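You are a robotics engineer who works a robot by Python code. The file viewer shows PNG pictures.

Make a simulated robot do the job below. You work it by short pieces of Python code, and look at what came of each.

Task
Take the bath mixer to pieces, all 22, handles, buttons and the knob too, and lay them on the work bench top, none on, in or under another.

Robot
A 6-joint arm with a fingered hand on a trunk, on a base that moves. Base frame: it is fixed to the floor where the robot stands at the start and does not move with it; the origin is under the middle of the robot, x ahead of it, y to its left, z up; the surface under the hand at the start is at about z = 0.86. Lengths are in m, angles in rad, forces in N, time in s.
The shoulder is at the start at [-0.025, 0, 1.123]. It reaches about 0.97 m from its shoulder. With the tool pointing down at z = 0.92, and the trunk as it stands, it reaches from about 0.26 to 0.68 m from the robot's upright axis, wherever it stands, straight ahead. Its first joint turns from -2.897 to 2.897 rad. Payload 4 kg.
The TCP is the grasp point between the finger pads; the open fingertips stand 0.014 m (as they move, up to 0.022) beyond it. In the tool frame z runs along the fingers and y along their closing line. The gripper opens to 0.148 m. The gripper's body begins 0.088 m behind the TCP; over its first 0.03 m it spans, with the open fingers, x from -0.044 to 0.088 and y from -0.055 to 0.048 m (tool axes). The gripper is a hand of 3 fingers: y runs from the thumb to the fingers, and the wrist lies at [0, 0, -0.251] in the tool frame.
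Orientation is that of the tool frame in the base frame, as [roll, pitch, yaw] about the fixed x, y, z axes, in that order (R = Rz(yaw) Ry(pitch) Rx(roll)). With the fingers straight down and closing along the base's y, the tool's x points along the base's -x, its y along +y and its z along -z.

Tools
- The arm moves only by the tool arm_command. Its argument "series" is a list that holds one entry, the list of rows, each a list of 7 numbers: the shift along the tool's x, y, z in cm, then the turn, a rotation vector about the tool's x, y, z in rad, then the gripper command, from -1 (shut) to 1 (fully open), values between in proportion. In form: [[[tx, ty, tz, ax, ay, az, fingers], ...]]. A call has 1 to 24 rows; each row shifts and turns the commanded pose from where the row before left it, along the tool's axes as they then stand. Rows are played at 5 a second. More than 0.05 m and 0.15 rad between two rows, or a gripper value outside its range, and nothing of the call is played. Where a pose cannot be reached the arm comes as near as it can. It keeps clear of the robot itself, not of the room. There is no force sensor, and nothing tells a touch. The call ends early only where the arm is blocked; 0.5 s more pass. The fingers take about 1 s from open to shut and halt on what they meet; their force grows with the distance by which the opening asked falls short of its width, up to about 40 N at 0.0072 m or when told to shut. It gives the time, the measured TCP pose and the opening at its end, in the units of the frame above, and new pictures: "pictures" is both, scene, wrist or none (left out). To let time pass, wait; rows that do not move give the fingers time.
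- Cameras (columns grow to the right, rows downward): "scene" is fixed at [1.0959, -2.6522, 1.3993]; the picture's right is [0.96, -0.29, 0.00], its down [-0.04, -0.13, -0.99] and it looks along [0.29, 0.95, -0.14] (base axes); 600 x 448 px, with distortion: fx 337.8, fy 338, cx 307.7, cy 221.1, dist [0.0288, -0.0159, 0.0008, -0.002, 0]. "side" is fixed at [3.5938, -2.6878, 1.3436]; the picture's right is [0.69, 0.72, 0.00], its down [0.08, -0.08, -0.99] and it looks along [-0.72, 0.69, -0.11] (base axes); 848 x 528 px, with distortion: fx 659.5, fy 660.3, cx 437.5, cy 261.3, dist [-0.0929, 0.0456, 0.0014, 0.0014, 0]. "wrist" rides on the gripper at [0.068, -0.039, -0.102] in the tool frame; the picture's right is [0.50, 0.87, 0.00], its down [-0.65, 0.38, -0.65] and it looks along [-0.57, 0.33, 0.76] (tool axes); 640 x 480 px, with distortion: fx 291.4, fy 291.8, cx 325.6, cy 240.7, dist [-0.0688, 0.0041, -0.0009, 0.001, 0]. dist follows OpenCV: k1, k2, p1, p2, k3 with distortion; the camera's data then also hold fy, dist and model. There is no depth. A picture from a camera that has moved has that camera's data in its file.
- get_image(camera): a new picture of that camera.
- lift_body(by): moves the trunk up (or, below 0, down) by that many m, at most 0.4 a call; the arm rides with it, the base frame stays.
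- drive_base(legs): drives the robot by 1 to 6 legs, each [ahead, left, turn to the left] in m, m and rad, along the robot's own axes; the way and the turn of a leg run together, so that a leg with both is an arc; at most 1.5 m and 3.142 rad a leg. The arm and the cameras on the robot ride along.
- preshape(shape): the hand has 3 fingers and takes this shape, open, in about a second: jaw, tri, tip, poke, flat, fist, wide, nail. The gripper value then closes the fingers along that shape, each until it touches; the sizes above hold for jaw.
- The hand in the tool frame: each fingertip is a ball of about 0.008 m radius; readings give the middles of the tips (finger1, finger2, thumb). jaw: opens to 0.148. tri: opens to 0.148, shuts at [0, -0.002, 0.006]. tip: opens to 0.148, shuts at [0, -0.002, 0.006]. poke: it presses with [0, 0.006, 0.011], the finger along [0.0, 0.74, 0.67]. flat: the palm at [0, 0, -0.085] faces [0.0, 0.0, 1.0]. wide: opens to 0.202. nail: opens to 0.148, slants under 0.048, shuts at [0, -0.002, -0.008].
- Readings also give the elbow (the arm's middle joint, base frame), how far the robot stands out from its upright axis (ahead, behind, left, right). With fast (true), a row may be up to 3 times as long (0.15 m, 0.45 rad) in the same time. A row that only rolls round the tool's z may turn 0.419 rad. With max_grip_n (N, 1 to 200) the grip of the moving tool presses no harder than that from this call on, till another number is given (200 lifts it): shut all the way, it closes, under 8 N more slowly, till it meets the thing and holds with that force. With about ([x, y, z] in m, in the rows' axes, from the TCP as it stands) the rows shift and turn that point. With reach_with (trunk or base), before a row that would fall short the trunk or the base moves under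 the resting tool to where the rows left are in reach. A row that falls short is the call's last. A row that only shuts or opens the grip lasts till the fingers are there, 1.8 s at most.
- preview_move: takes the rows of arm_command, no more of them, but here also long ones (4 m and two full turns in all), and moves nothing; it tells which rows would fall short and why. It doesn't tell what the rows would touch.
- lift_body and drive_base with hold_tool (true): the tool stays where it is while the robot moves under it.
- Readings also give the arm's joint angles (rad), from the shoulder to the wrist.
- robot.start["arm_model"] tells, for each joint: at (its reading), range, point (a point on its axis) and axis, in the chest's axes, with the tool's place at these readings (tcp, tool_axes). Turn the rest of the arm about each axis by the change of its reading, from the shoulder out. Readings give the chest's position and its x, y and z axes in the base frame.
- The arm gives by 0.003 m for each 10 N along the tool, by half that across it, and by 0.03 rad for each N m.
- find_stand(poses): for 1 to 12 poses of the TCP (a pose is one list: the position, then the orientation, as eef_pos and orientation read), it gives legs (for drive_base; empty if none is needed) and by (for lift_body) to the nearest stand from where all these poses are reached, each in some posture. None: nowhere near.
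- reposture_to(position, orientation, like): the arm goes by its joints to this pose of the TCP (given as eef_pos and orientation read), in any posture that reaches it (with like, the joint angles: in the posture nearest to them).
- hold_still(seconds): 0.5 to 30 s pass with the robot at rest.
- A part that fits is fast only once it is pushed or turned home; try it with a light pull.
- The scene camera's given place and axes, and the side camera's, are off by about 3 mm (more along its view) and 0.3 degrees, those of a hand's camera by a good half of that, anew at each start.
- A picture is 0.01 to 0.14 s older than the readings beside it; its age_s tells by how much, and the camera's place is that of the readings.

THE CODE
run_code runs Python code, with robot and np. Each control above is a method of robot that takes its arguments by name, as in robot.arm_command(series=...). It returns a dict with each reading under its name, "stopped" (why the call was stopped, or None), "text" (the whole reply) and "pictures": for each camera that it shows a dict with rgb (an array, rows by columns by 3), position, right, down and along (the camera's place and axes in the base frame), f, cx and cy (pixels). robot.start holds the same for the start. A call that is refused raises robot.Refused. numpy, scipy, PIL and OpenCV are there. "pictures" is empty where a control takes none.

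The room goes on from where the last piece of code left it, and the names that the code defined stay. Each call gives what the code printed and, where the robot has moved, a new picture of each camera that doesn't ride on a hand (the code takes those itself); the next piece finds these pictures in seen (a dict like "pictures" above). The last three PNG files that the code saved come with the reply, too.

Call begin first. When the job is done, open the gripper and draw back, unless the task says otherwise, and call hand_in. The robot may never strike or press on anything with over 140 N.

Request:
begin()

```text
The code runs in /workdir/runs/start0.
time: 0.0
eef_pos: [0.3869, -0.132, 1.1639]
orientation: [3.141, -0.001, -3.141]
gripper_width: 0.1481
shape: jaw
fingertips: [[0.0702, 0.0414, 0.0063], [-0.0707, 0.041, 0.0059], [-0.0008, -0.082, 0.0064]]
joint angles: [0.344, 0.019, 0.0, 1.744, 0.047, 1.251, -1.927]
elbow: [0.0691, -0.0175, 1.4868]
trunk travel left (down, up): [-0.273, 0.044]
robot x, y, heading: [0.0012, 0.0007, -0.001]
stands out: [0.47, 0.279, 0.332, 0.26]
chest position: [-0.0559, -0.0012, 1.127]
chest axes: [[0.991, 0.0, -0.1342], [0.0, 1.0, 0.0], [0.1342, 0.0, 0.991]]
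at 0 s; pictures: scene, side
```

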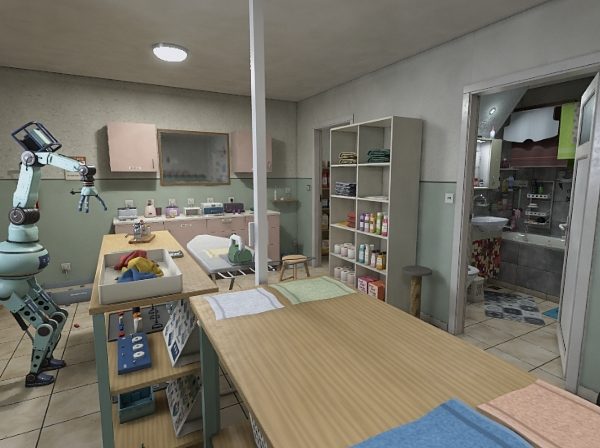

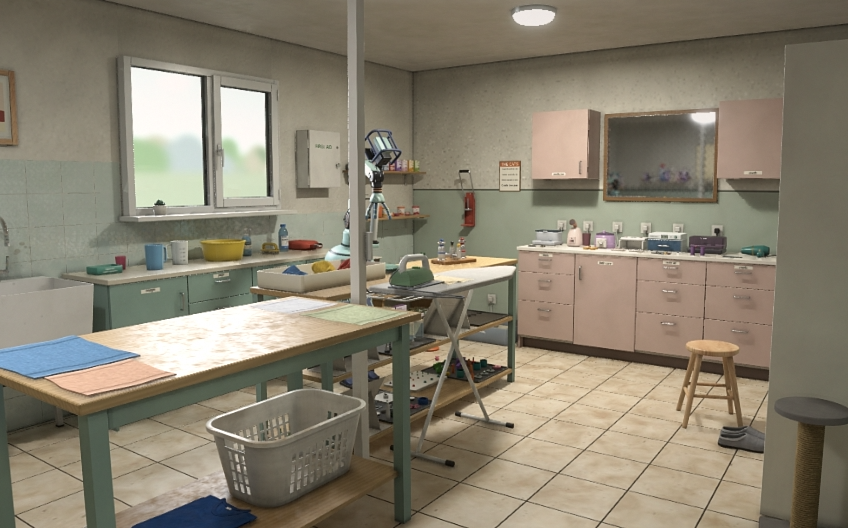

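```python
from PIL import Image
import json
print({k:v for k,v in robot.start.items() if k not in('pictures','text')})
r=robot.get_image(camera='wrist')
print(r.keys())
p=r['pictures']['wrist']
print({k:v for k,v in p.items() if k!='rgb'})
Image.fromarray(p['rgb']).save('w.png')
s=robot.start['pictures']
Image.fromarray(s['scene']['rgb'][190:330,70:230]).resize((960,840),Image.LANCZOS).save('s1.png')
Image.fromarray(s['side']['rgb'][210:320,380:540]).resize((960,660),Image.LANCZOS).save('s2.png')
```

```text
{'stopped': None, 'time': 0.0, 'eef_pos': [0.3869, -0.132, 1.1639], 'orientation': [3.141, -0.001, -3.141], 'gripper_width': 0.1481, 'shape': 'jaw', 'fingertips': [[0.0702, 0.0414, 0.0063], [-0.0707, 0.041, 0.0059], [-0.0008, -0.082, 0.0064]], 'joint angles': [0.344, 0.019, 0.0, 1.744, 0.047, 1.251, -1.927], 'elbow': [0.0691, -0.0175, 1.4868], 'trunk travel left (down, up)': [-0.273, 0.044], 'robot x, y, heading': [0.0012, 0.0007, -0.001], 'stands out': [0.47, 0.279, 0.332, 0.26], 'chest position': [-0.0559, -0.0012, 1.127], 'chest axes': [[0.991, 0.0, -0.1342], [0.0, 1.0, 0.0], [0.1342, 0.0, 0.991]], 'arm_model': {'at': [0.34331, 0.0192, 0.0, 1.74323, 0.04782, 1.2521, -1.92632], 'range': [[-2.86234, 2.86234], [-1.46608, 2.05949], [0.0, 0.0], [0.03491, 2.56563], [-2.86234, 2.86234], [-2.00713, 2.00713], [-3.00197, 3.00197]], 'point': [[0.03, 0.0, -0.1675], [0.03, 0.0, 0.0], [0.032, -0.0007, 0.1123], [0.0726, -0.0152, 0.3736], [0.1816, -0.0542, 0.3899], [0.3988, -0.1319, 0.3451], [0.4083, -0.1319, 0.2758]], 'axis': [[0.0, 0.0, -1.0], [0.3366, 0.9416, 0.0], [0.0, 0.0, 0.0], [0.3366, 0.9416, 0.0], [0.9244, -0.3305, -0.1904], [0.3448, 0.9375, 0.0469], [0.1348, 0.0, -0.9909]], 'slides': [False, False, False, False, False, False, False], 'tcp': [0.4326, -0.1319, 0.0967],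 'tool_axes': [[-0.9909, -0.0001, -0.1348], [-0.0001, 1.0, 0.0], [0.1348, 0.0, -0.9909]]}}
dict_keys(['stopped', 'text', 'taken', 'pictures'])
{'position': array([ 0.3192, -0.1706,  1.2673]), 'right': array([-5.011e-01,  8.654e-01,  6.000e-04]), 'down': array([0.6554, 0.3791, 0.6532]), 'along': array([ 0.5651,  0.3277, -0.7571]), 'f': 291.4, 'cx': 325.6, 'cy': 240.7, 'fy': 291.8, 'dist': array([-0.0688,  0.0041, -0.0009,  0.001 ,  0.    ]), 'model': 'radial', 'age_s': 0.031}
at 0 s; pictures: w.png, s1.png, s2.png
```

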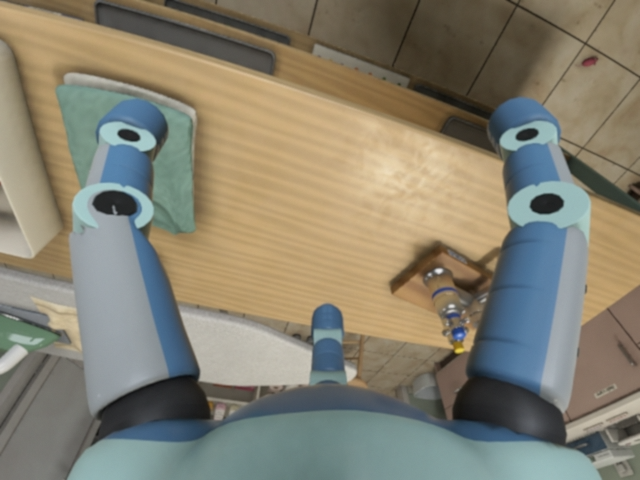

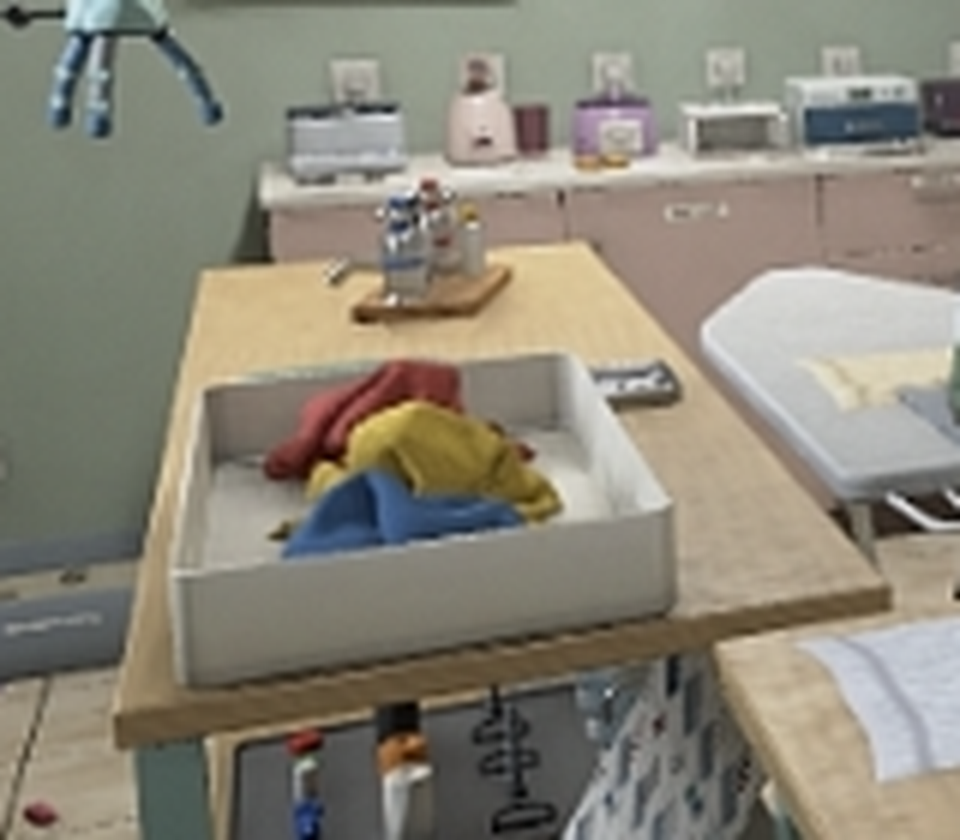

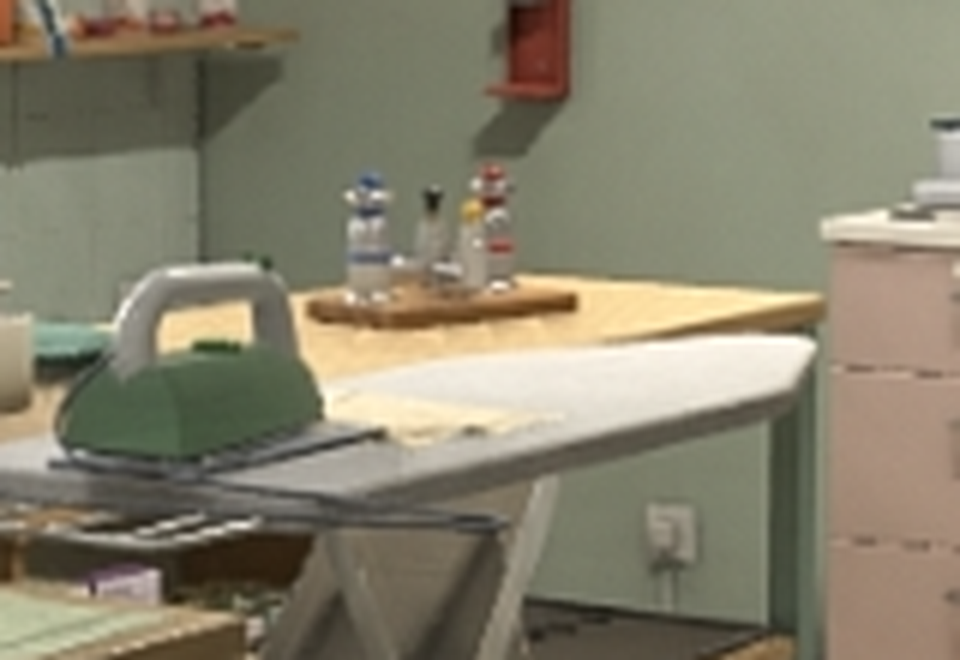

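```python
import cv2, pickle
from scipy.spatial.transform import Rotation as Rot
np.set_printoptions(precision=4,suppress=True,linewidth=150)
S={'r':robot.start}
def Kd(p):
    K=np.array([[p['f'],0,p['cx']],[0,p.get('fy',p['f']),p['cy']],[0,0,1.]]);return K,np.array(p.get('dist',np.zeros(5)),float)
def Rc(p): return np.stack([p['right'],p['down'],p['along']],1)
def ray(p,uv):
    K,d=Kd(p);n=cv2.undistortPointsIter(np.array(uv,float).reshape(-1,1,2),K,d,None,None,(3,50,1e-9)).reshape(-1,2)
    v=np.c_[n,np.ones(len(n))]@Rc(p).T
    return v/np.linalg.norm(v,axis=1,keepdims=True)
def onz(p,uv,z):
    v=ray(p,uv);o=np.array(p['position']);t=(z-o[2])/v[:,2];return (o+v*t[:,None]).squeeze()
def proj(p,X):
    X=np.array(X,float).reshape(-1,3);K,d=Kd(p);c=(X-p['position'])@Rc(p)
    return cv2.projectPoints(c,np.zeros(3),np.zeros(3),K,d)[0].reshape(-1,2).squeeze()
def tri(obs):
    A=np.zeros((3,3));b=np.zeros(3)
    for p,uv in obs:
        v=ray(p,uv)[0];M=np.eye(3)-np.outer(v,v);A+=M;b+=M@p['position']
    X=np.linalg.solve(A,b)
    return X,[np.round(proj(p,X)-uv,1) for p,uv in obs]
print(onz(p,[[440,243],[392,287],[445,280],[0,0],[200,55],[480,155],[640,215],[0,265],[240,318],[440,348],[590,315],[195,233],[195,108],[65,75],[30,258]],0.86))
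sc=robot.start['pictures']['scene'];sd=robot.start['pictures']['side']
for a,b in [((70+402/6,190+200/6),(380+370/6,210+180/6)),((70+430/6,190+187/6),(380+492/6,210+170/6)),((70+470/6,190+212/6),(380+472/6,210+208/6))]:
    print(tri([(sc,a),(sd,b)]))
```

```text
[[ 0.5207  0.1945  0.86  ]
 [ 0.6655  0.1953  0.86  ]
 [ 0.5918  0.2798  0.86  ]
 [ 0.4918 -0.5189  0.86  ]
 [ 0.4409 -0.278   0.86  ]
 [ 0.3603  0.1214  0.86  ]
 [ 0.2756  0.4821  0.86  ]
 [ 1.05   -0.5871  0.86  ]
 [ 0.942  -0.0503  0.86  ]
 [ 0.8054  0.4796  0.86  ]
 [ 0.5015  0.7234  0.86  ]
 [ 0.727  -0.2107  0.86  ]
 [ 0.5069 -0.2662  0.86  ]
 [ 0.5468 -0.4352  0.86  ]
 [ 0.981  -0.5143  0.86  ]]
(array([0.5935, 0.2144, 1.018 ]), [array([-0. ,  0.1]), array([ 0. , -0.1])])
(array([0.5975, 0.3945, 1.015 ]), [array([-0. , -0.5]), array([-0.1,  0.6])])
(array([0.6583, 0.3024, 0.9869]), [array([-0.,  0.]), array([ 0. , -0.1])])
at 0 s; pictures: none, as the robot has not moved
```

```python
def RR(o): return Rot.from_euler('xyz',o).as_matrix()
def upd(r):
    S['r']=r
    return r
def pose(): 
    r=S['r'];return np.array(r['eef_pos']),RR(r['orientation'])
S['g']=1.0
def Rdown(yaw):
    # yaw 0: tool x=-X, y=+Y
    return Rot.from_euler('z',yaw).as_matrix()@np.diag([-1.,1,-1])
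def mkrows(p0,R0,p1,R1,g,step=0.04,astep=0.13,g0=None,nmin=1):
    dR=Rot.from_matrix(R0.T@R1).as_rotvec()
    n=int(max(nmin,np.ceil(np.linalg.norm(p1-p0)/step-1e-9),np.ceil(np.linalg.norm(dR)/astep-1e-9)))
    rows=[];R=R0.copy();dr=Rot.from_rotvec(dR/n).as_matrix()
    for i in range(n):
        t=R.T@((p1-p0)/n)*100
        rows.append([*map(float,t),*map(float,dR/n),float(g if g0 is None else g0+(g-g0)*(i+1)/n)])
        R=R@dr
    return rows
def play(rows,**kw):
    for i in range(0,len(rows),24):
        r=upd(robot.arm_command(series=[rows[i:i+24]],**kw))
        if r['stopped']:
            print('STOPPED',r['stopped']);break
    S['g']=rows[-1][6]
    return r
def st(r=None):
    r=r or S['r']
    print('t',r['time'],'pos',r['eef_pos'],'ori',r['orientation'],'w',r['gripper_width'],'q',r['joint angles'],'stop',r['stopped'])
def move(p1=None,R1=None,g=None,step=0.04,astep=0.13,**kw):
    p0,R0=pose()
    p1=p0 if p1 is None else np.array(p1,float);R1=R0 if R1 is None else R1
    g=S['g'] if g is None else g
    return play(mkrows(p0,R0,p1,R1,g,step,astep),**kw)
def prev(p1,R1):
    p0,R0=pose()
    r=robot.preview_move(series=[mkrows(p0,R0,np.array(p1,float),R1,S['g'],0.1,0.3)])
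    print(r['text'])
P={}
def snap(name,save=True,scale=1):
    p=robot.get_image(camera='wrist')['pictures']['wrist'];P[name]=p
    if save:
        im=Image.fromarray(p['rgb'])
        if scale!=1: im=im.resize((int(640*scale),int(480*scale)),Image.BICUBIC)
        im.save(name+'.png')
    return p
def crop(p,c,h,fn,out=960):
    c=np.array(c);x0,y0=int(round(c[0]-h)),int(round(c[1]-h))
    im=Image.fromarray(p['rgb']).crop((x0,y0,x0+2*h,y0+2*h)).resize((out,out),Image.BICUBIC);im.save(fn)
    print(fn,'origin',x0,y0,'scale',out/(2*h))
prev([0.5,0.22,1.17],Rdown(0))
r=move([0.5,0.22,1.17],Rdown(0));st();print(r['text'])
snap('a',scale=2)
```

```text
every row is in reach
fingertips at the last pose, as now bent (base frame): [[0.429, 0.261, 1.165], [0.571, 0.261, 1.165], [0.5, 0.138, 1.165]]
t 2.5 pos [0.4994, 0.2208, 1.1718] ori [-3.139, 0.0, -3.141] w 0.1481 q [-0.431, 0.405, 0.0, 1.168, -0.059, 1.45, -1.136] stop None
time: 2.5
eef_pos: [0.4994, 0.2208, 1.1718]
orientation: [-3.139, 0.0, -3.141]
gripper_width: 0.1481
shape: jaw
fingertips: [[0.0702, 0.0414, 0.0063], [-0.0707, 0.041, 0.0059], [-0.0008, -0.082, 0.0064]]
joint angles: [-0.431, 0.405, 0.0, 1.168, -0.059, 1.45, -1.136]
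elbow: [0.1832, 0.0761, 1.4293]
joints allow a turn about the tool's z of: [4.014, -1.745]
trunk travel left (down, up): [-0.273, 0.044]
robot x, y, heading: [0.0012, 0.0007, -0.001]
stands out: [0.582, 0.279, 0.332, 0.26]
chest position: [-0.0558, -0.0011, 1.127]
chest axes: [[0.9909, -0.0001, -0.1343], [0.0, 1.0, 0.0], [0.1343, 0.0, 0.9909]]
at 2 s; pictures: scene, side, a.png
```

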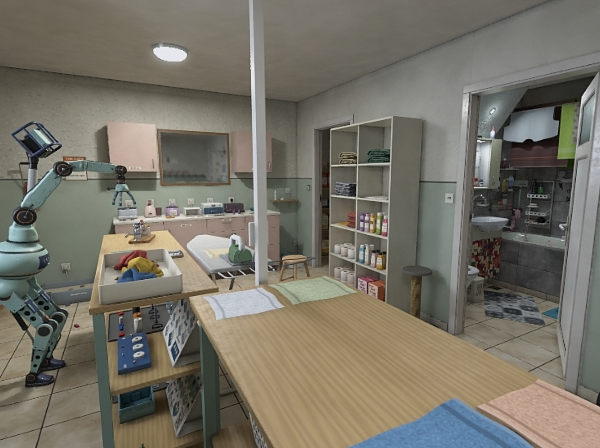

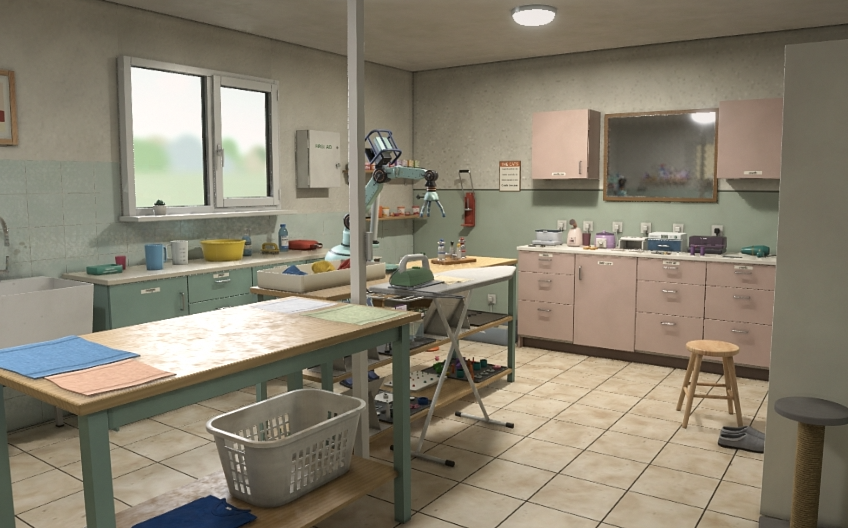

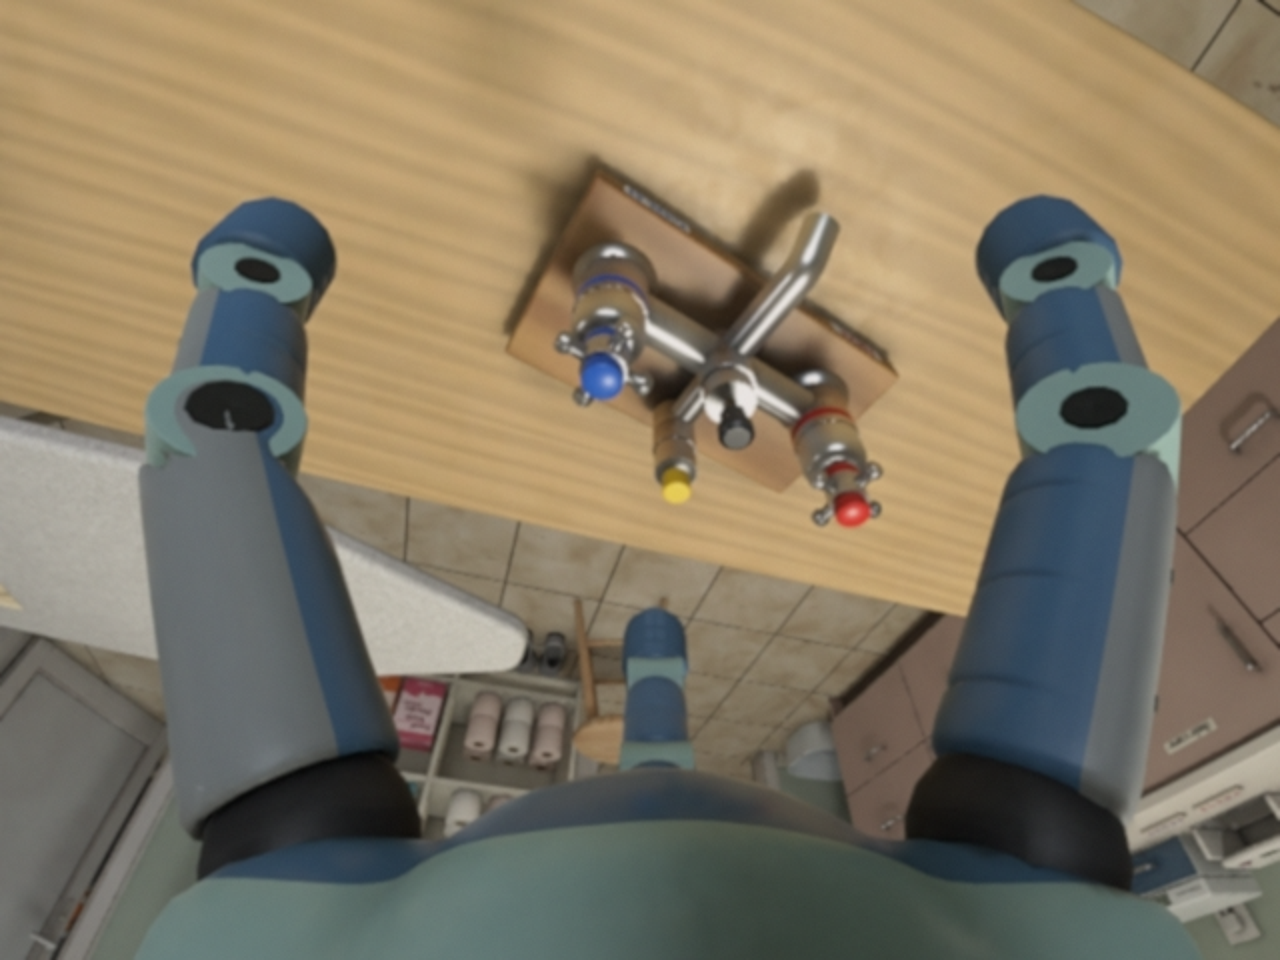

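```python
sc=seen['scene']
im=Image.fromarray(sc['rgb'][100:420,0:240]).resize((900,1200),Image.BICUBIC);im.save('s1.png')
for x in [0,0.1,0.2,0.3]: print(x,proj(sc,[[x,-0.1,0],[x,-0.1,0.45],[x,0,0.86]]))
p=P['a']
print(onz(p,np.array([[598,162],[897,375],[508,350],[782,490]])/2,0.88))
print(onz(p,np.array([[1075,0],[1280,128],[310,475],[960,615],[1190,400],[1275,320]])/2,0.86))
r=move([0.53,0.26,1.09],Rdown(0));st()
snap('b',scale=2)
```

```text
0 [[ 39.3841 384.583 ]
 [ 32.1466 320.5099]
 [ 32.6078 255.4296]]
0.1 [[ 57.0143 381.8602]
 [ 50.4209 318.5337]
 [ 50.6048 254.3465]]
0.2 [[ 74.2333 379.1805]
 [ 68.2423 316.5965]
 [ 68.1522 253.2892]]
0.3 [[ 91.0393 376.5497]
 [ 85.6113 314.7016]
 [ 85.2527 252.2583]]
[[0.519  0.1928 0.88  ]
 [0.5362 0.4625 0.88  ]
 [0.6683 0.1921 0.88  ]
 [0.6767 0.4589 0.88  ]]
[[0.3019 0.3882 0.86  ]
 [0.2638 0.5672 0.86  ]
 [0.8991 0.0729 0.86  ]
 [0.7399 0.7869 0.86  ]
 [0.4212 0.7254 0.86  ]
 [0.3374 0.7136 0.86  ]]
t 3.6 pos [0.5302, 0.26, 1.0907] ori [-3.14, -0.002, -3.141] w 0.1481 q [-0.463, 0.572, 0.0, 1.119, -0.063, 1.332, -1.096] stop None
at 4 s; pictures: scene, side, s1.png, b.png
```

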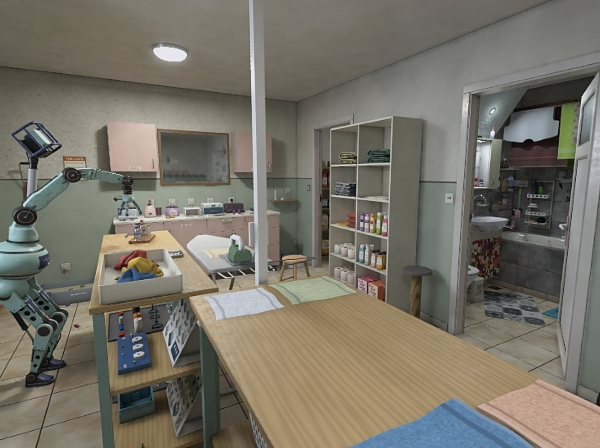

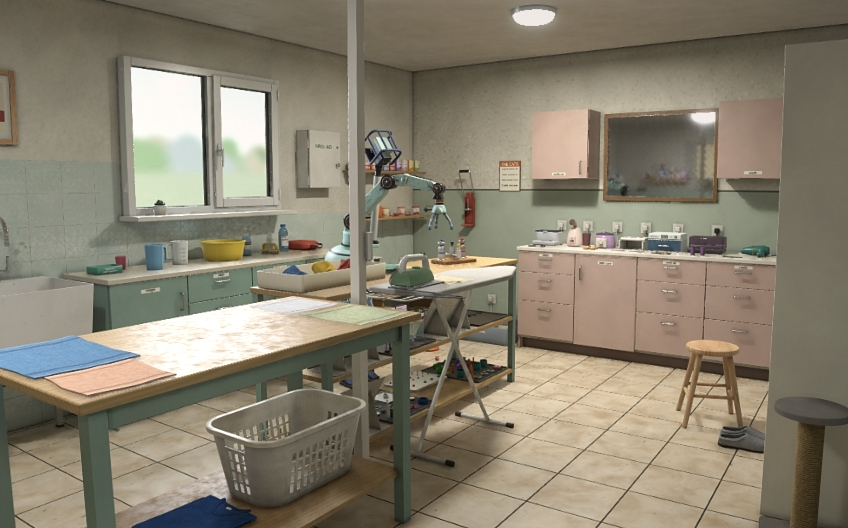

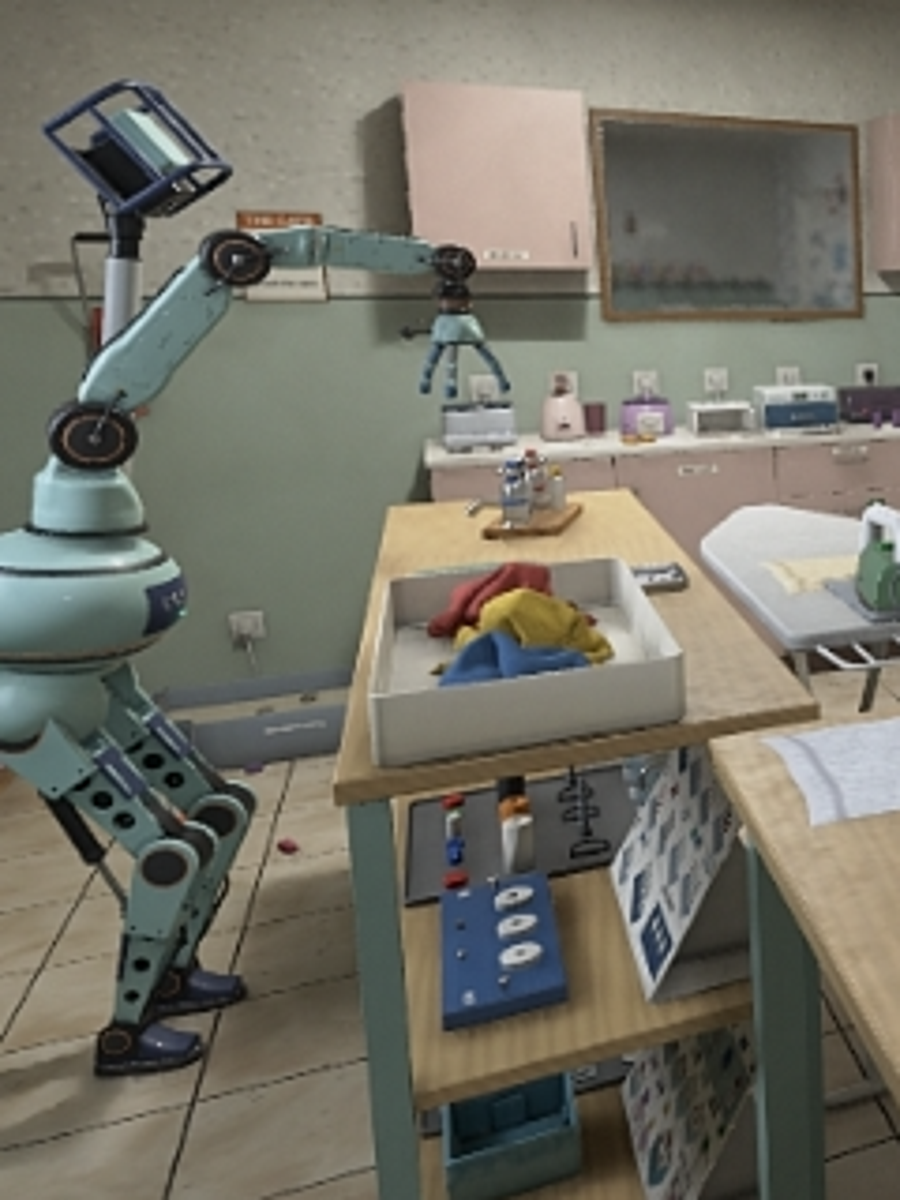

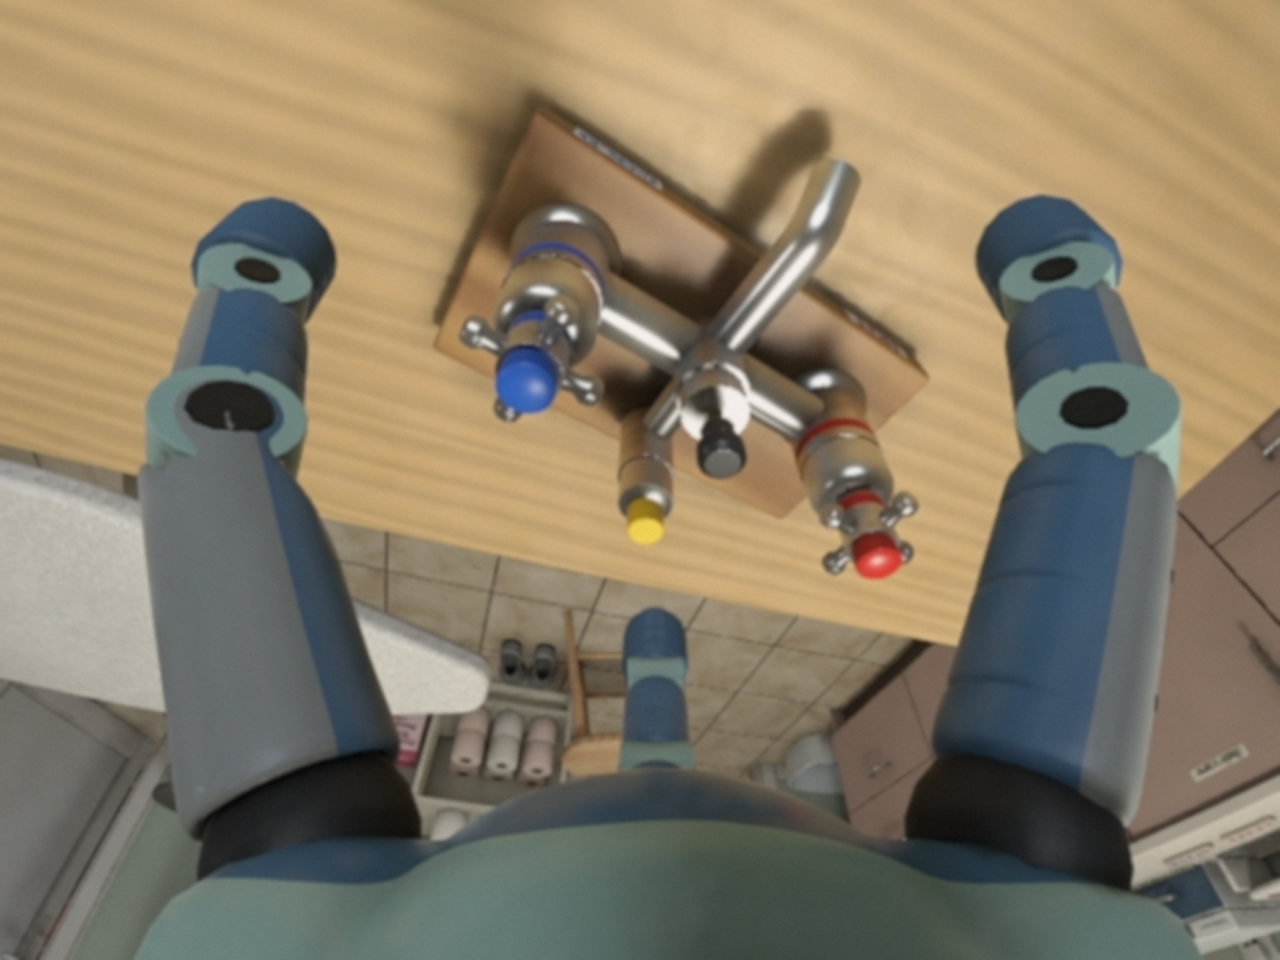

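```python
r=move([0.45,0.05,1.2],Rdown(0));st()
r=upd(robot.drive_base(legs=[[0.058,0.176,0.214]]));print(r['text'])
snap('c',scale=1.5)
```

```text
t 5.4 pos [0.4484, 0.0503, 1.1973] ori [3.135, 0.006, -3.14] w 0.1481 q [-0.113, 0.112, 0.0, 1.517, -0.009, 1.372, -1.457] stop None
time: 7.6
eef_pos: [0.4665, 0.3223, 1.1971]
orientation: [3.138, 0.004, -2.928]
gripper_width: 0.1481
shape: jaw
fingertips: [[0.0702, 0.0414, 0.0063], [-0.0707, 0.041, 0.0059], [-0.0008, -0.082, 0.0064]]
joint angles: [-0.117, 0.113, 0.0, 1.515, -0.012, 1.375, -1.454]
elbow: [0.1345, 0.2082, 1.4773]
trunk travel left (down, up): [-0.273, 0.044]
robot x, y, heading: [0.0373, 0.1743, 0.215]
stands out: [0.531, 0.279, 0.331, 0.26]
chest position: [-0.0154, 0.1653, 1.1266]
chest axes: [[0.9683, 0.2108, -0.1341], [-0.2126, 0.9771, 0.0004], [0.1311, 0.0281, 0.991]]
at 8 s; pictures: scene, side, c.png
```

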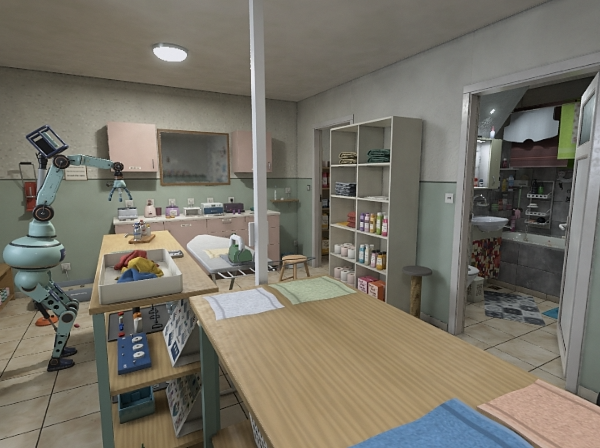

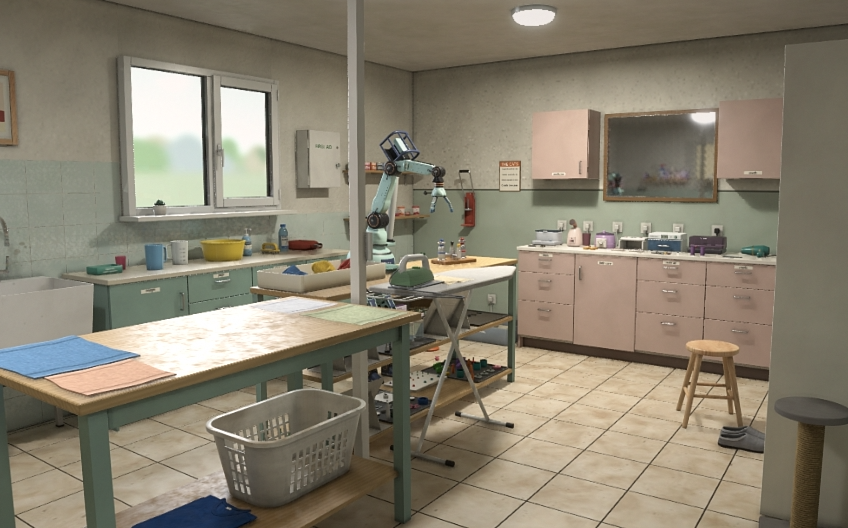

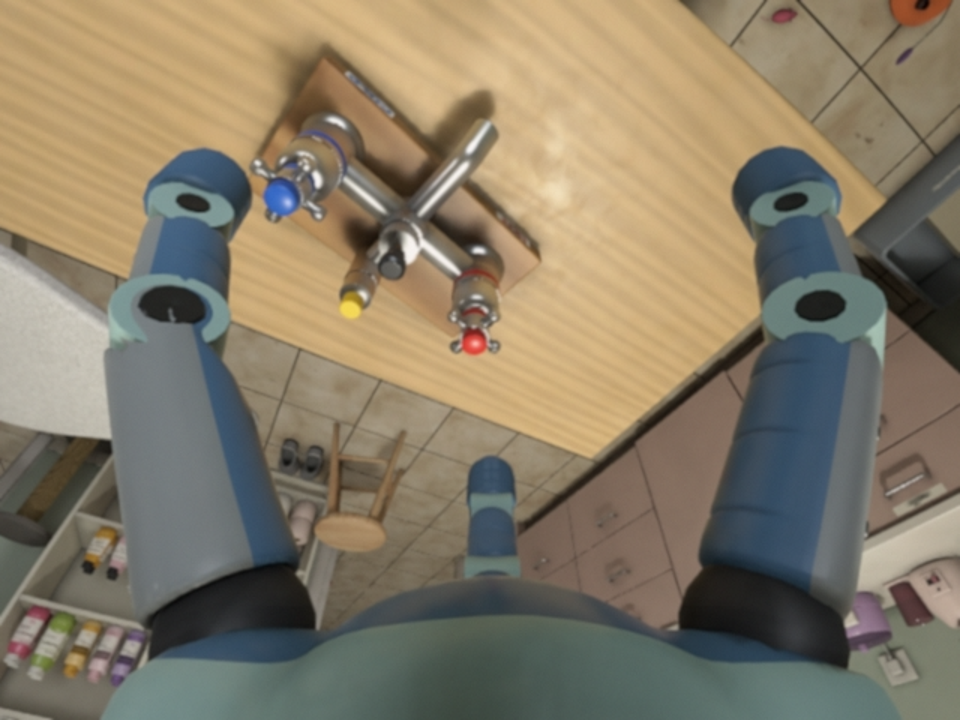

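```python
r=upd(robot.drive_base(legs=[[0.05,0,0]]));print(r['robot x, y, heading'],r['stopped'])
p=P['c'];print(onz(p,np.array([[680,0],[888,203],[592,458],[200,300],[855,235]])/1.5,0.86))
r=move([0.6,0.0,1.15],Rdown(-0.9));st()
snap('d',scale=2)
```

```text
[0.0863, 0.1903, 0.213] None
[[0.3025 0.3813 0.86  ]
 [0.2375 0.6927 0.86  ]
 [0.7337 0.7989 0.86  ]
 [0.856  0.1975 0.86  ]
 [0.2783 0.7041 0.86  ]]
t 11.3 pos [0.6013, -0.0, 1.1493] ori [-3.14, 0.002, 2.24] w 0.1481 q [0.581, 0.417, 0.0, 1.227, 0.075, 1.384, -1.045] stop None
at 11 s; pictures: scene, side, d.png
```

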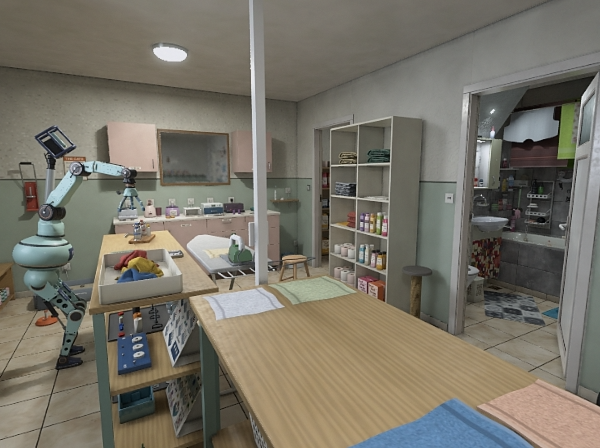

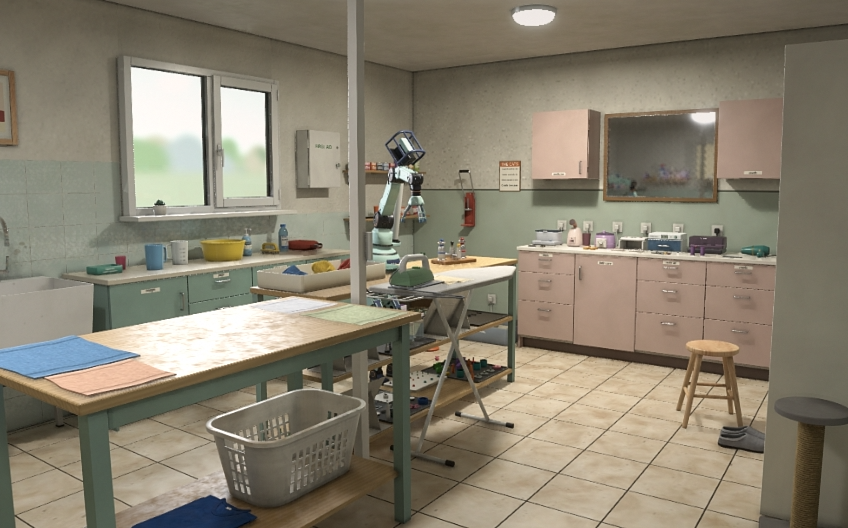

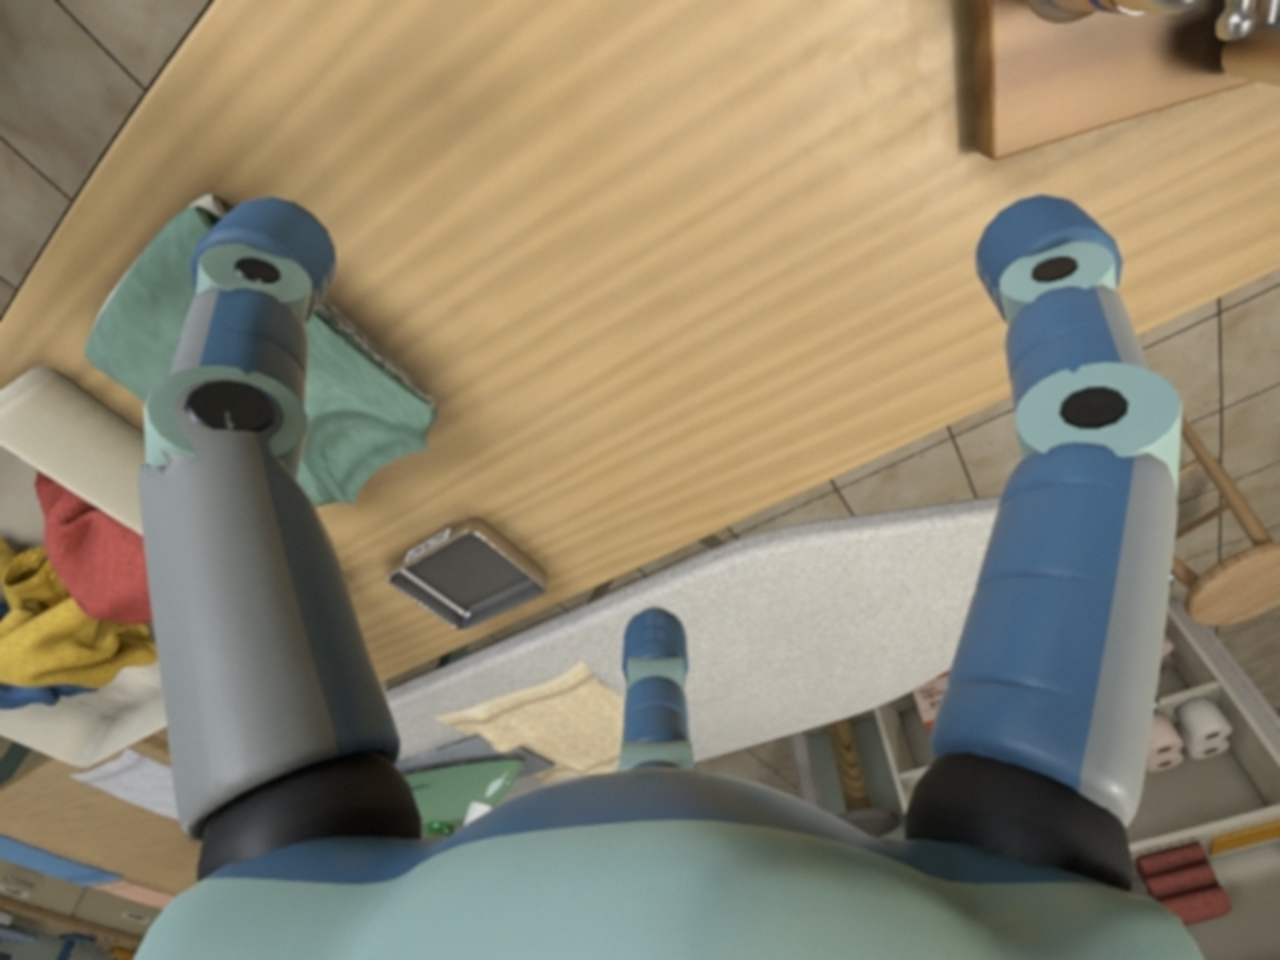

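```python
def Rlook(az,tilt):
    # camera azimuth az; tool tilted so that the camera looks more level
    R=Rdown(az-np.radians(30))
    ax=np.array([np.sin(az),-np.cos(az),0])
    return Rot.from_rotvec(ax*tilt).as_matrix()@R
r=move([0.45,0.2,1.13],Rlook(0,0.2));st()
prev([0.45,0.32,0.98],Rlook(0,0.35))
r=move([0.44,0.32,1.1],Rlook(0,0.35));st()
r=move([0.44,0.32,0.98],Rlook(0,0.35));st()
p=snap('e',scale=2)
crop(p,proj(p,[0.58,0.32,0.94]),200,'e2.png',1200)
```

```text
t 13.1 pos [0.4493, 0.1998, 1.1302] ori [3.04, 0.173, 2.611] w 0.1481 q [0.183, -0.199, 0.0, 2.112, 0.021, 0.894, -1.025] stop None
every row is in reach
fingertips at the last pose, as now bent (base frame): [[0.413, 0.391, 0.961], [0.528, 0.32, 1.003], [0.413, 0.249, 0.961]]
t 14.4 pos [0.4413, 0.3222, 1.0994] ori [2.96, 0.302, 2.591] w 0.1481 q [-0.251, -0.187, 0.0, 2.229, -0.302, 0.674, -0.38] stop None
t 15.5 pos [0.4374, 0.3197, 0.9817] ori [2.96, 0.299, 2.592] w 0.1481 q [-0.234, 0.035, 0.0, 2.4, -0.614, 0.307, -0.044] stop None
e2.png origin 126 67 scale 3.0
at 15 s; pictures: scene, side, e.png, e2.png
```

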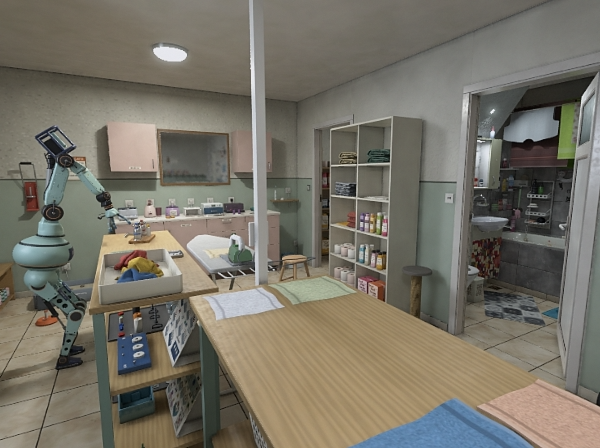

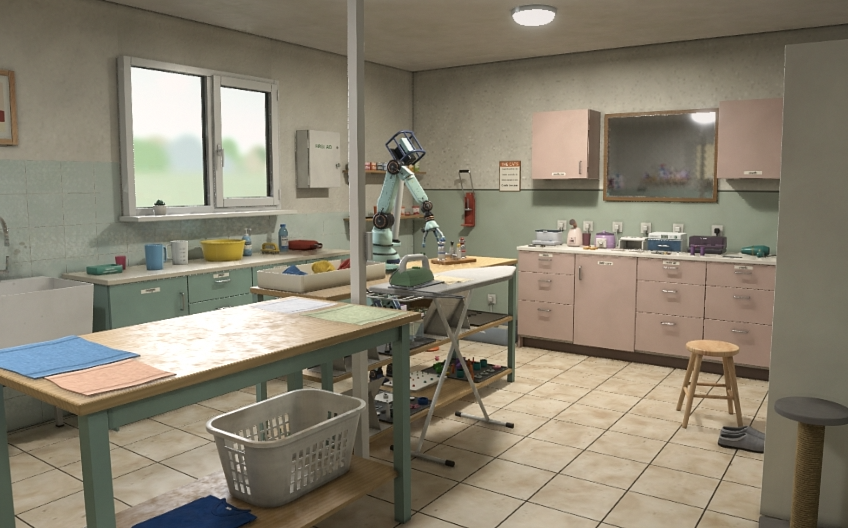

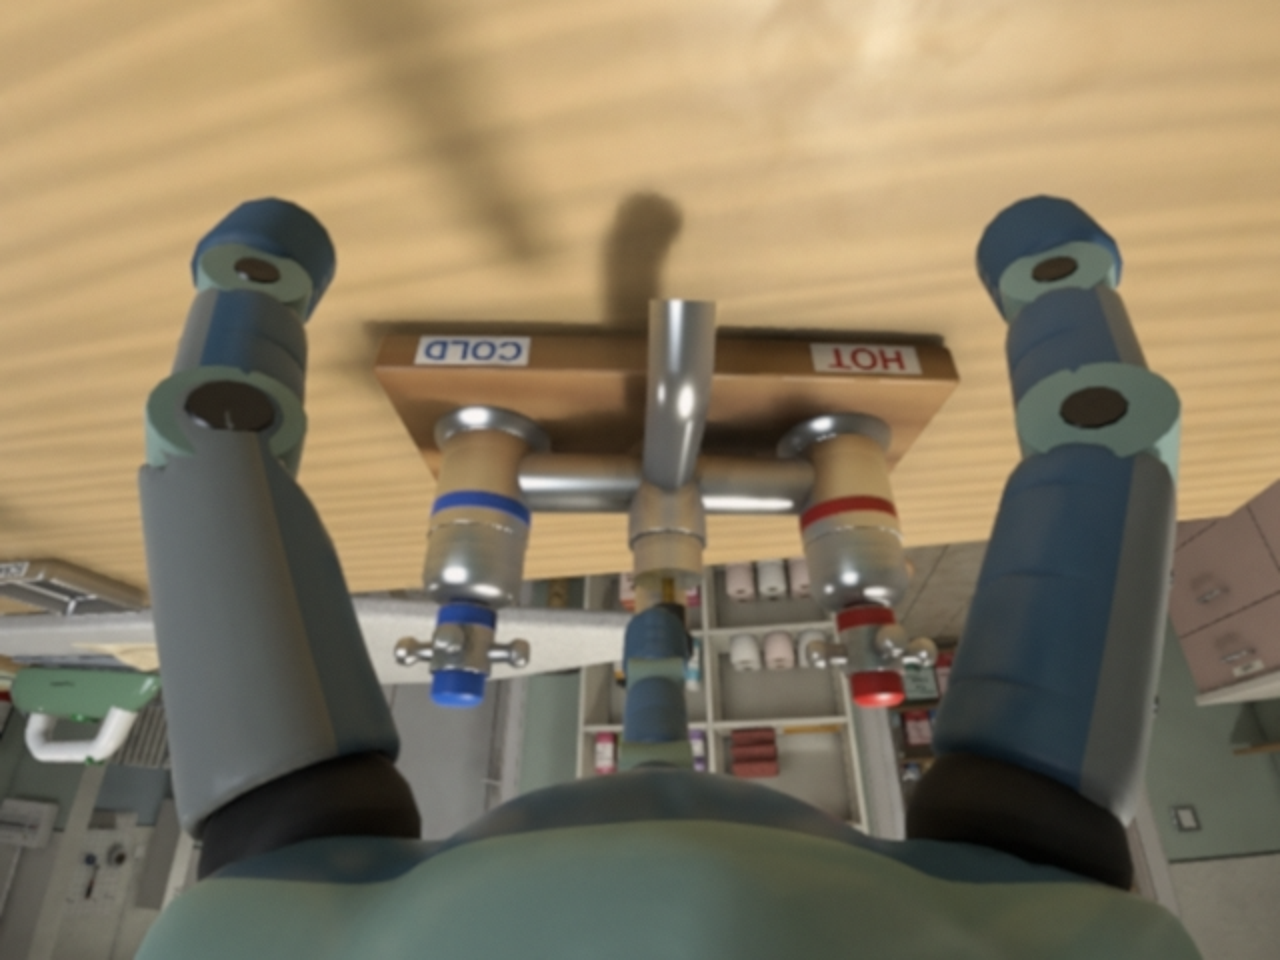

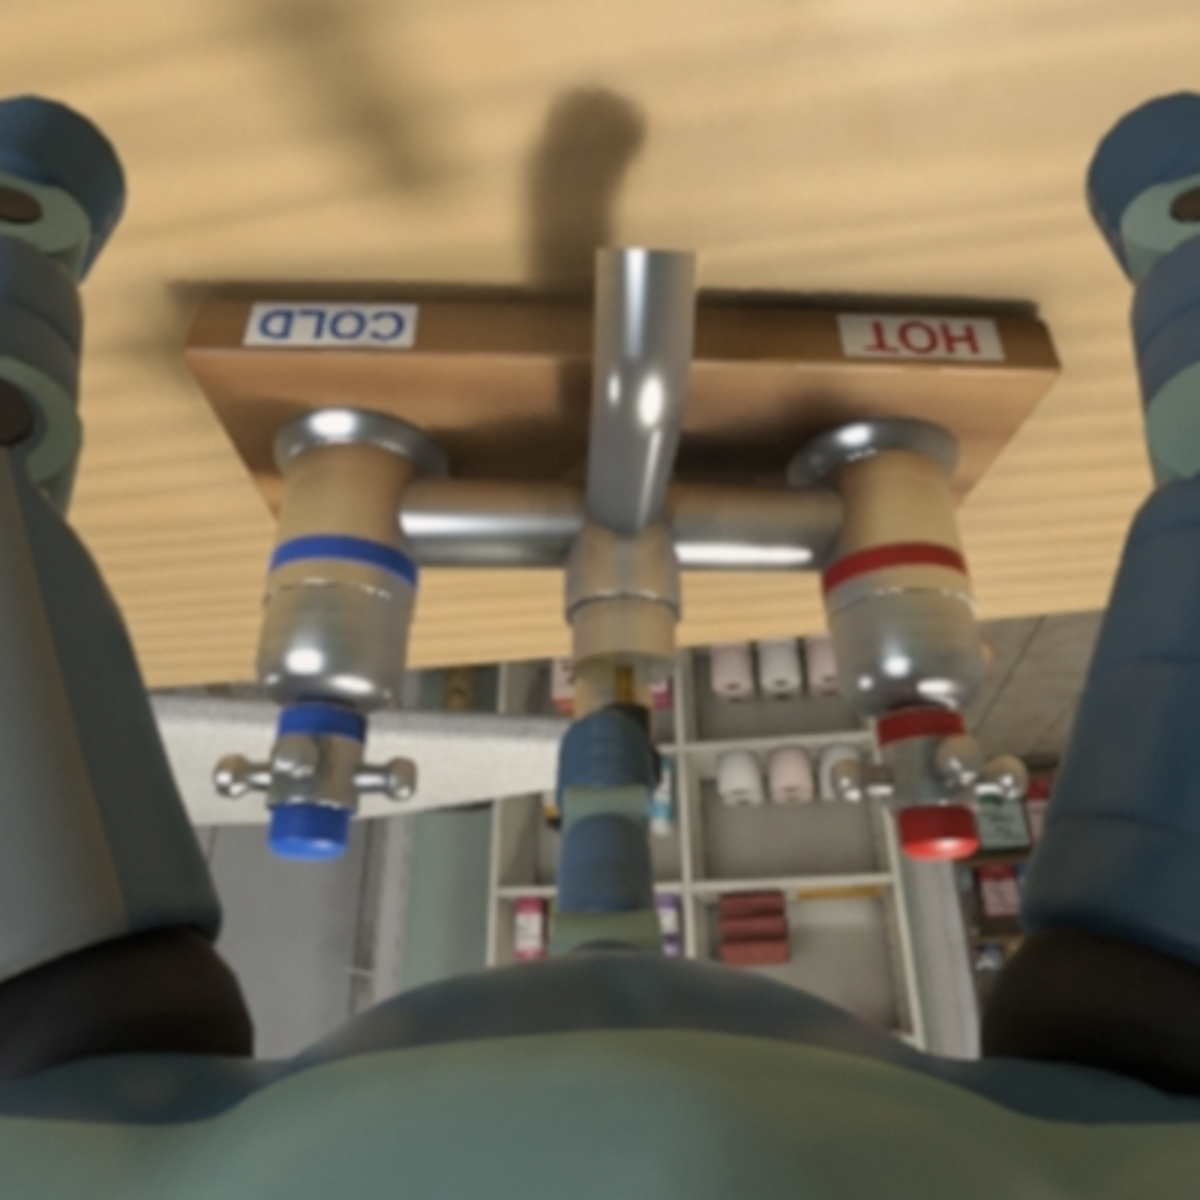

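```python
from PIL import ImageDraw
def vcam(p,X,half,N=900):
    o=np.array(p['position']);a=np.array(X,float)-o;D=np.linalg.norm(a);a/=D
    rt=np.cross(a,[0,0,1.]);rt/=np.linalg.norm(rt);dn=np.cross(a,rt)
    f=N/2/half*D
    v=dict(position=o,right=rt,down=dn,along=a,f=f,fy=f,cx=N/2-.5,cy=N/2-.5,dist=np.zeros(5))
    K,d=Kd(p);Kn,_=Kd(v)
    mx,my=cv2.initUndistortRectifyMap(K,d,Rc(v).T@Rc(p),Kn,(N,N),cv2.CV_32FC1)
    v['rgb']=cv2.remap(p['rgb'],mx,my,cv2.INTER_CUBIC)
    return v
def sharpen(im,s,a=0.8):
    b=cv2.GaussianBlur(im.astype(np.float32),(0,0),s)
    return np.clip(im*(1+a)-a*b,0,255).astype(np.uint8)
V={}
def view(p,X,half,fn=None,N=900,circ=(),ticks=None,pts=(),sharp=0.8,gain=1.0):
    v=vcam(p,X,half,N);sc_=v['f']/p['f']
    im=sharpen(v['rgb'],1.3*sc_,sharp) if sharp else v['rgb']
    if gain!=1: im=(255*(im/255.)**(1/gain)).astype(np.uint8)
    im=Image.fromarray(im);dr=ImageDraw.Draw(im)
    for c in circ:
        th=np.linspace(0,2*np.pi,49)
        q=proj(v,np.c_[c[0]+c[3]*np.cos(th),c[1]+c[3]*np.sin(th),c[2]+0*th])
        for u in q: dr.ellipse([u[0]-1,u[1]-1,u[0]+1,u[1]+1],fill=(0,255,0))
    if ticks is not None:
        x,y,z0,z1,rad=ticks
        for z in np.arange(z0,z1+1e-6,0.005):
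            for sg in(-1,1):
                q=proj(v,[np.array([x,y,z])+sg*v['right']*rad,np.array([x,y,z])+sg*v['right']*(rad+0.003)])
                dr.line([*q[0],*q[1]],fill=(255,0,255))
            dr.text((q[1][0]+3,q[1][1]-5),'%.3f'%z,fill=(255,0,255))
    for X_ in pts:
        u=proj(v,X_);dr.line([u[0]-6,u[1],u[0]+6,u[1]],fill=(0,255,255));dr.line([u[0],u[1]-6,u[0],u[1]+6],fill=(0,255,255))
    v['im']=im
    if fn: im.save(fn+'.png');V[fn]=v
    return v
def blob(p,X,test,rad=25):
    u=proj(p,X);im=p['rgb'].astype(float);m=test(im[...,0],im[...,1],im[...,2])
    yy,xx=np.mgrid[:480,:640];m&=((xx-u[0])**2+(yy-u[1])**2<rad**2)
    n,l,stt,c=cv2.connectedComponentsWithStats(m.astype(np.uint8));i=1+np.argmax(stt[1:,4]);return c[i],stt[i,4]
obs={'blue':dict(a=(601,375),b=(527,380),c=(281*4/3,196*4/3),e=(458,688)),
'red':dict(a=(851,509),b=(876,555),c=(474*4/3,342*4/3),e=(877,689)),
'yel':dict(a=(676,487),b=(645,522),c=(351*4/3,305*4/3)),
'knob':dict(a=(736,435),b=(722,458),c=(392*4/3,268*4/3))}
for k,o in obs.items():
    print(k,tri([(P[n],np.array(u)/2-.25) for n,u in o.items()]))
r=move([0.45,0.36,1.03],Rlook(-0.1,0.25));st()
p=snap('f',False)
view(p,[0.6,0.32,0.95],0.13,'v1',1200);
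```

```text
blue (array([0.58  , 0.2364, 1.0094]), [array([ 0.4, -0.1]), array([-0.7,  0.6]), array([1.3, 1.2]), array([-2.2, -0.5])])
red (array([0.5866, 0.4152, 1.0093]), [array([ 0.1, -0.5]), array([0.3, 1.4]), array([ 0.5, -0. ]), array([-1.3, -0.7])])
yel (array([0.6438, 0.3217, 0.984 ]), [array([ 0. , -1.1]), array([-0.3,  1.1]), array([0.2, 0.2])])
knob (array([0.583 , 0.3256, 0.9957]), [array([ 0. , -0.9]), array([-0.1,  1. ]), array([0. , 0.2])])
t 16.3 pos [0.451, 0.3583, 1.0298] ori [3.021, 0.213, 2.505] w 0.1481 q [-0.314, 0.042, 0.0, 2.166, -0.321, 0.63, -0.18] stop None
at 16 s; pictures: scene, side, v1.png
```

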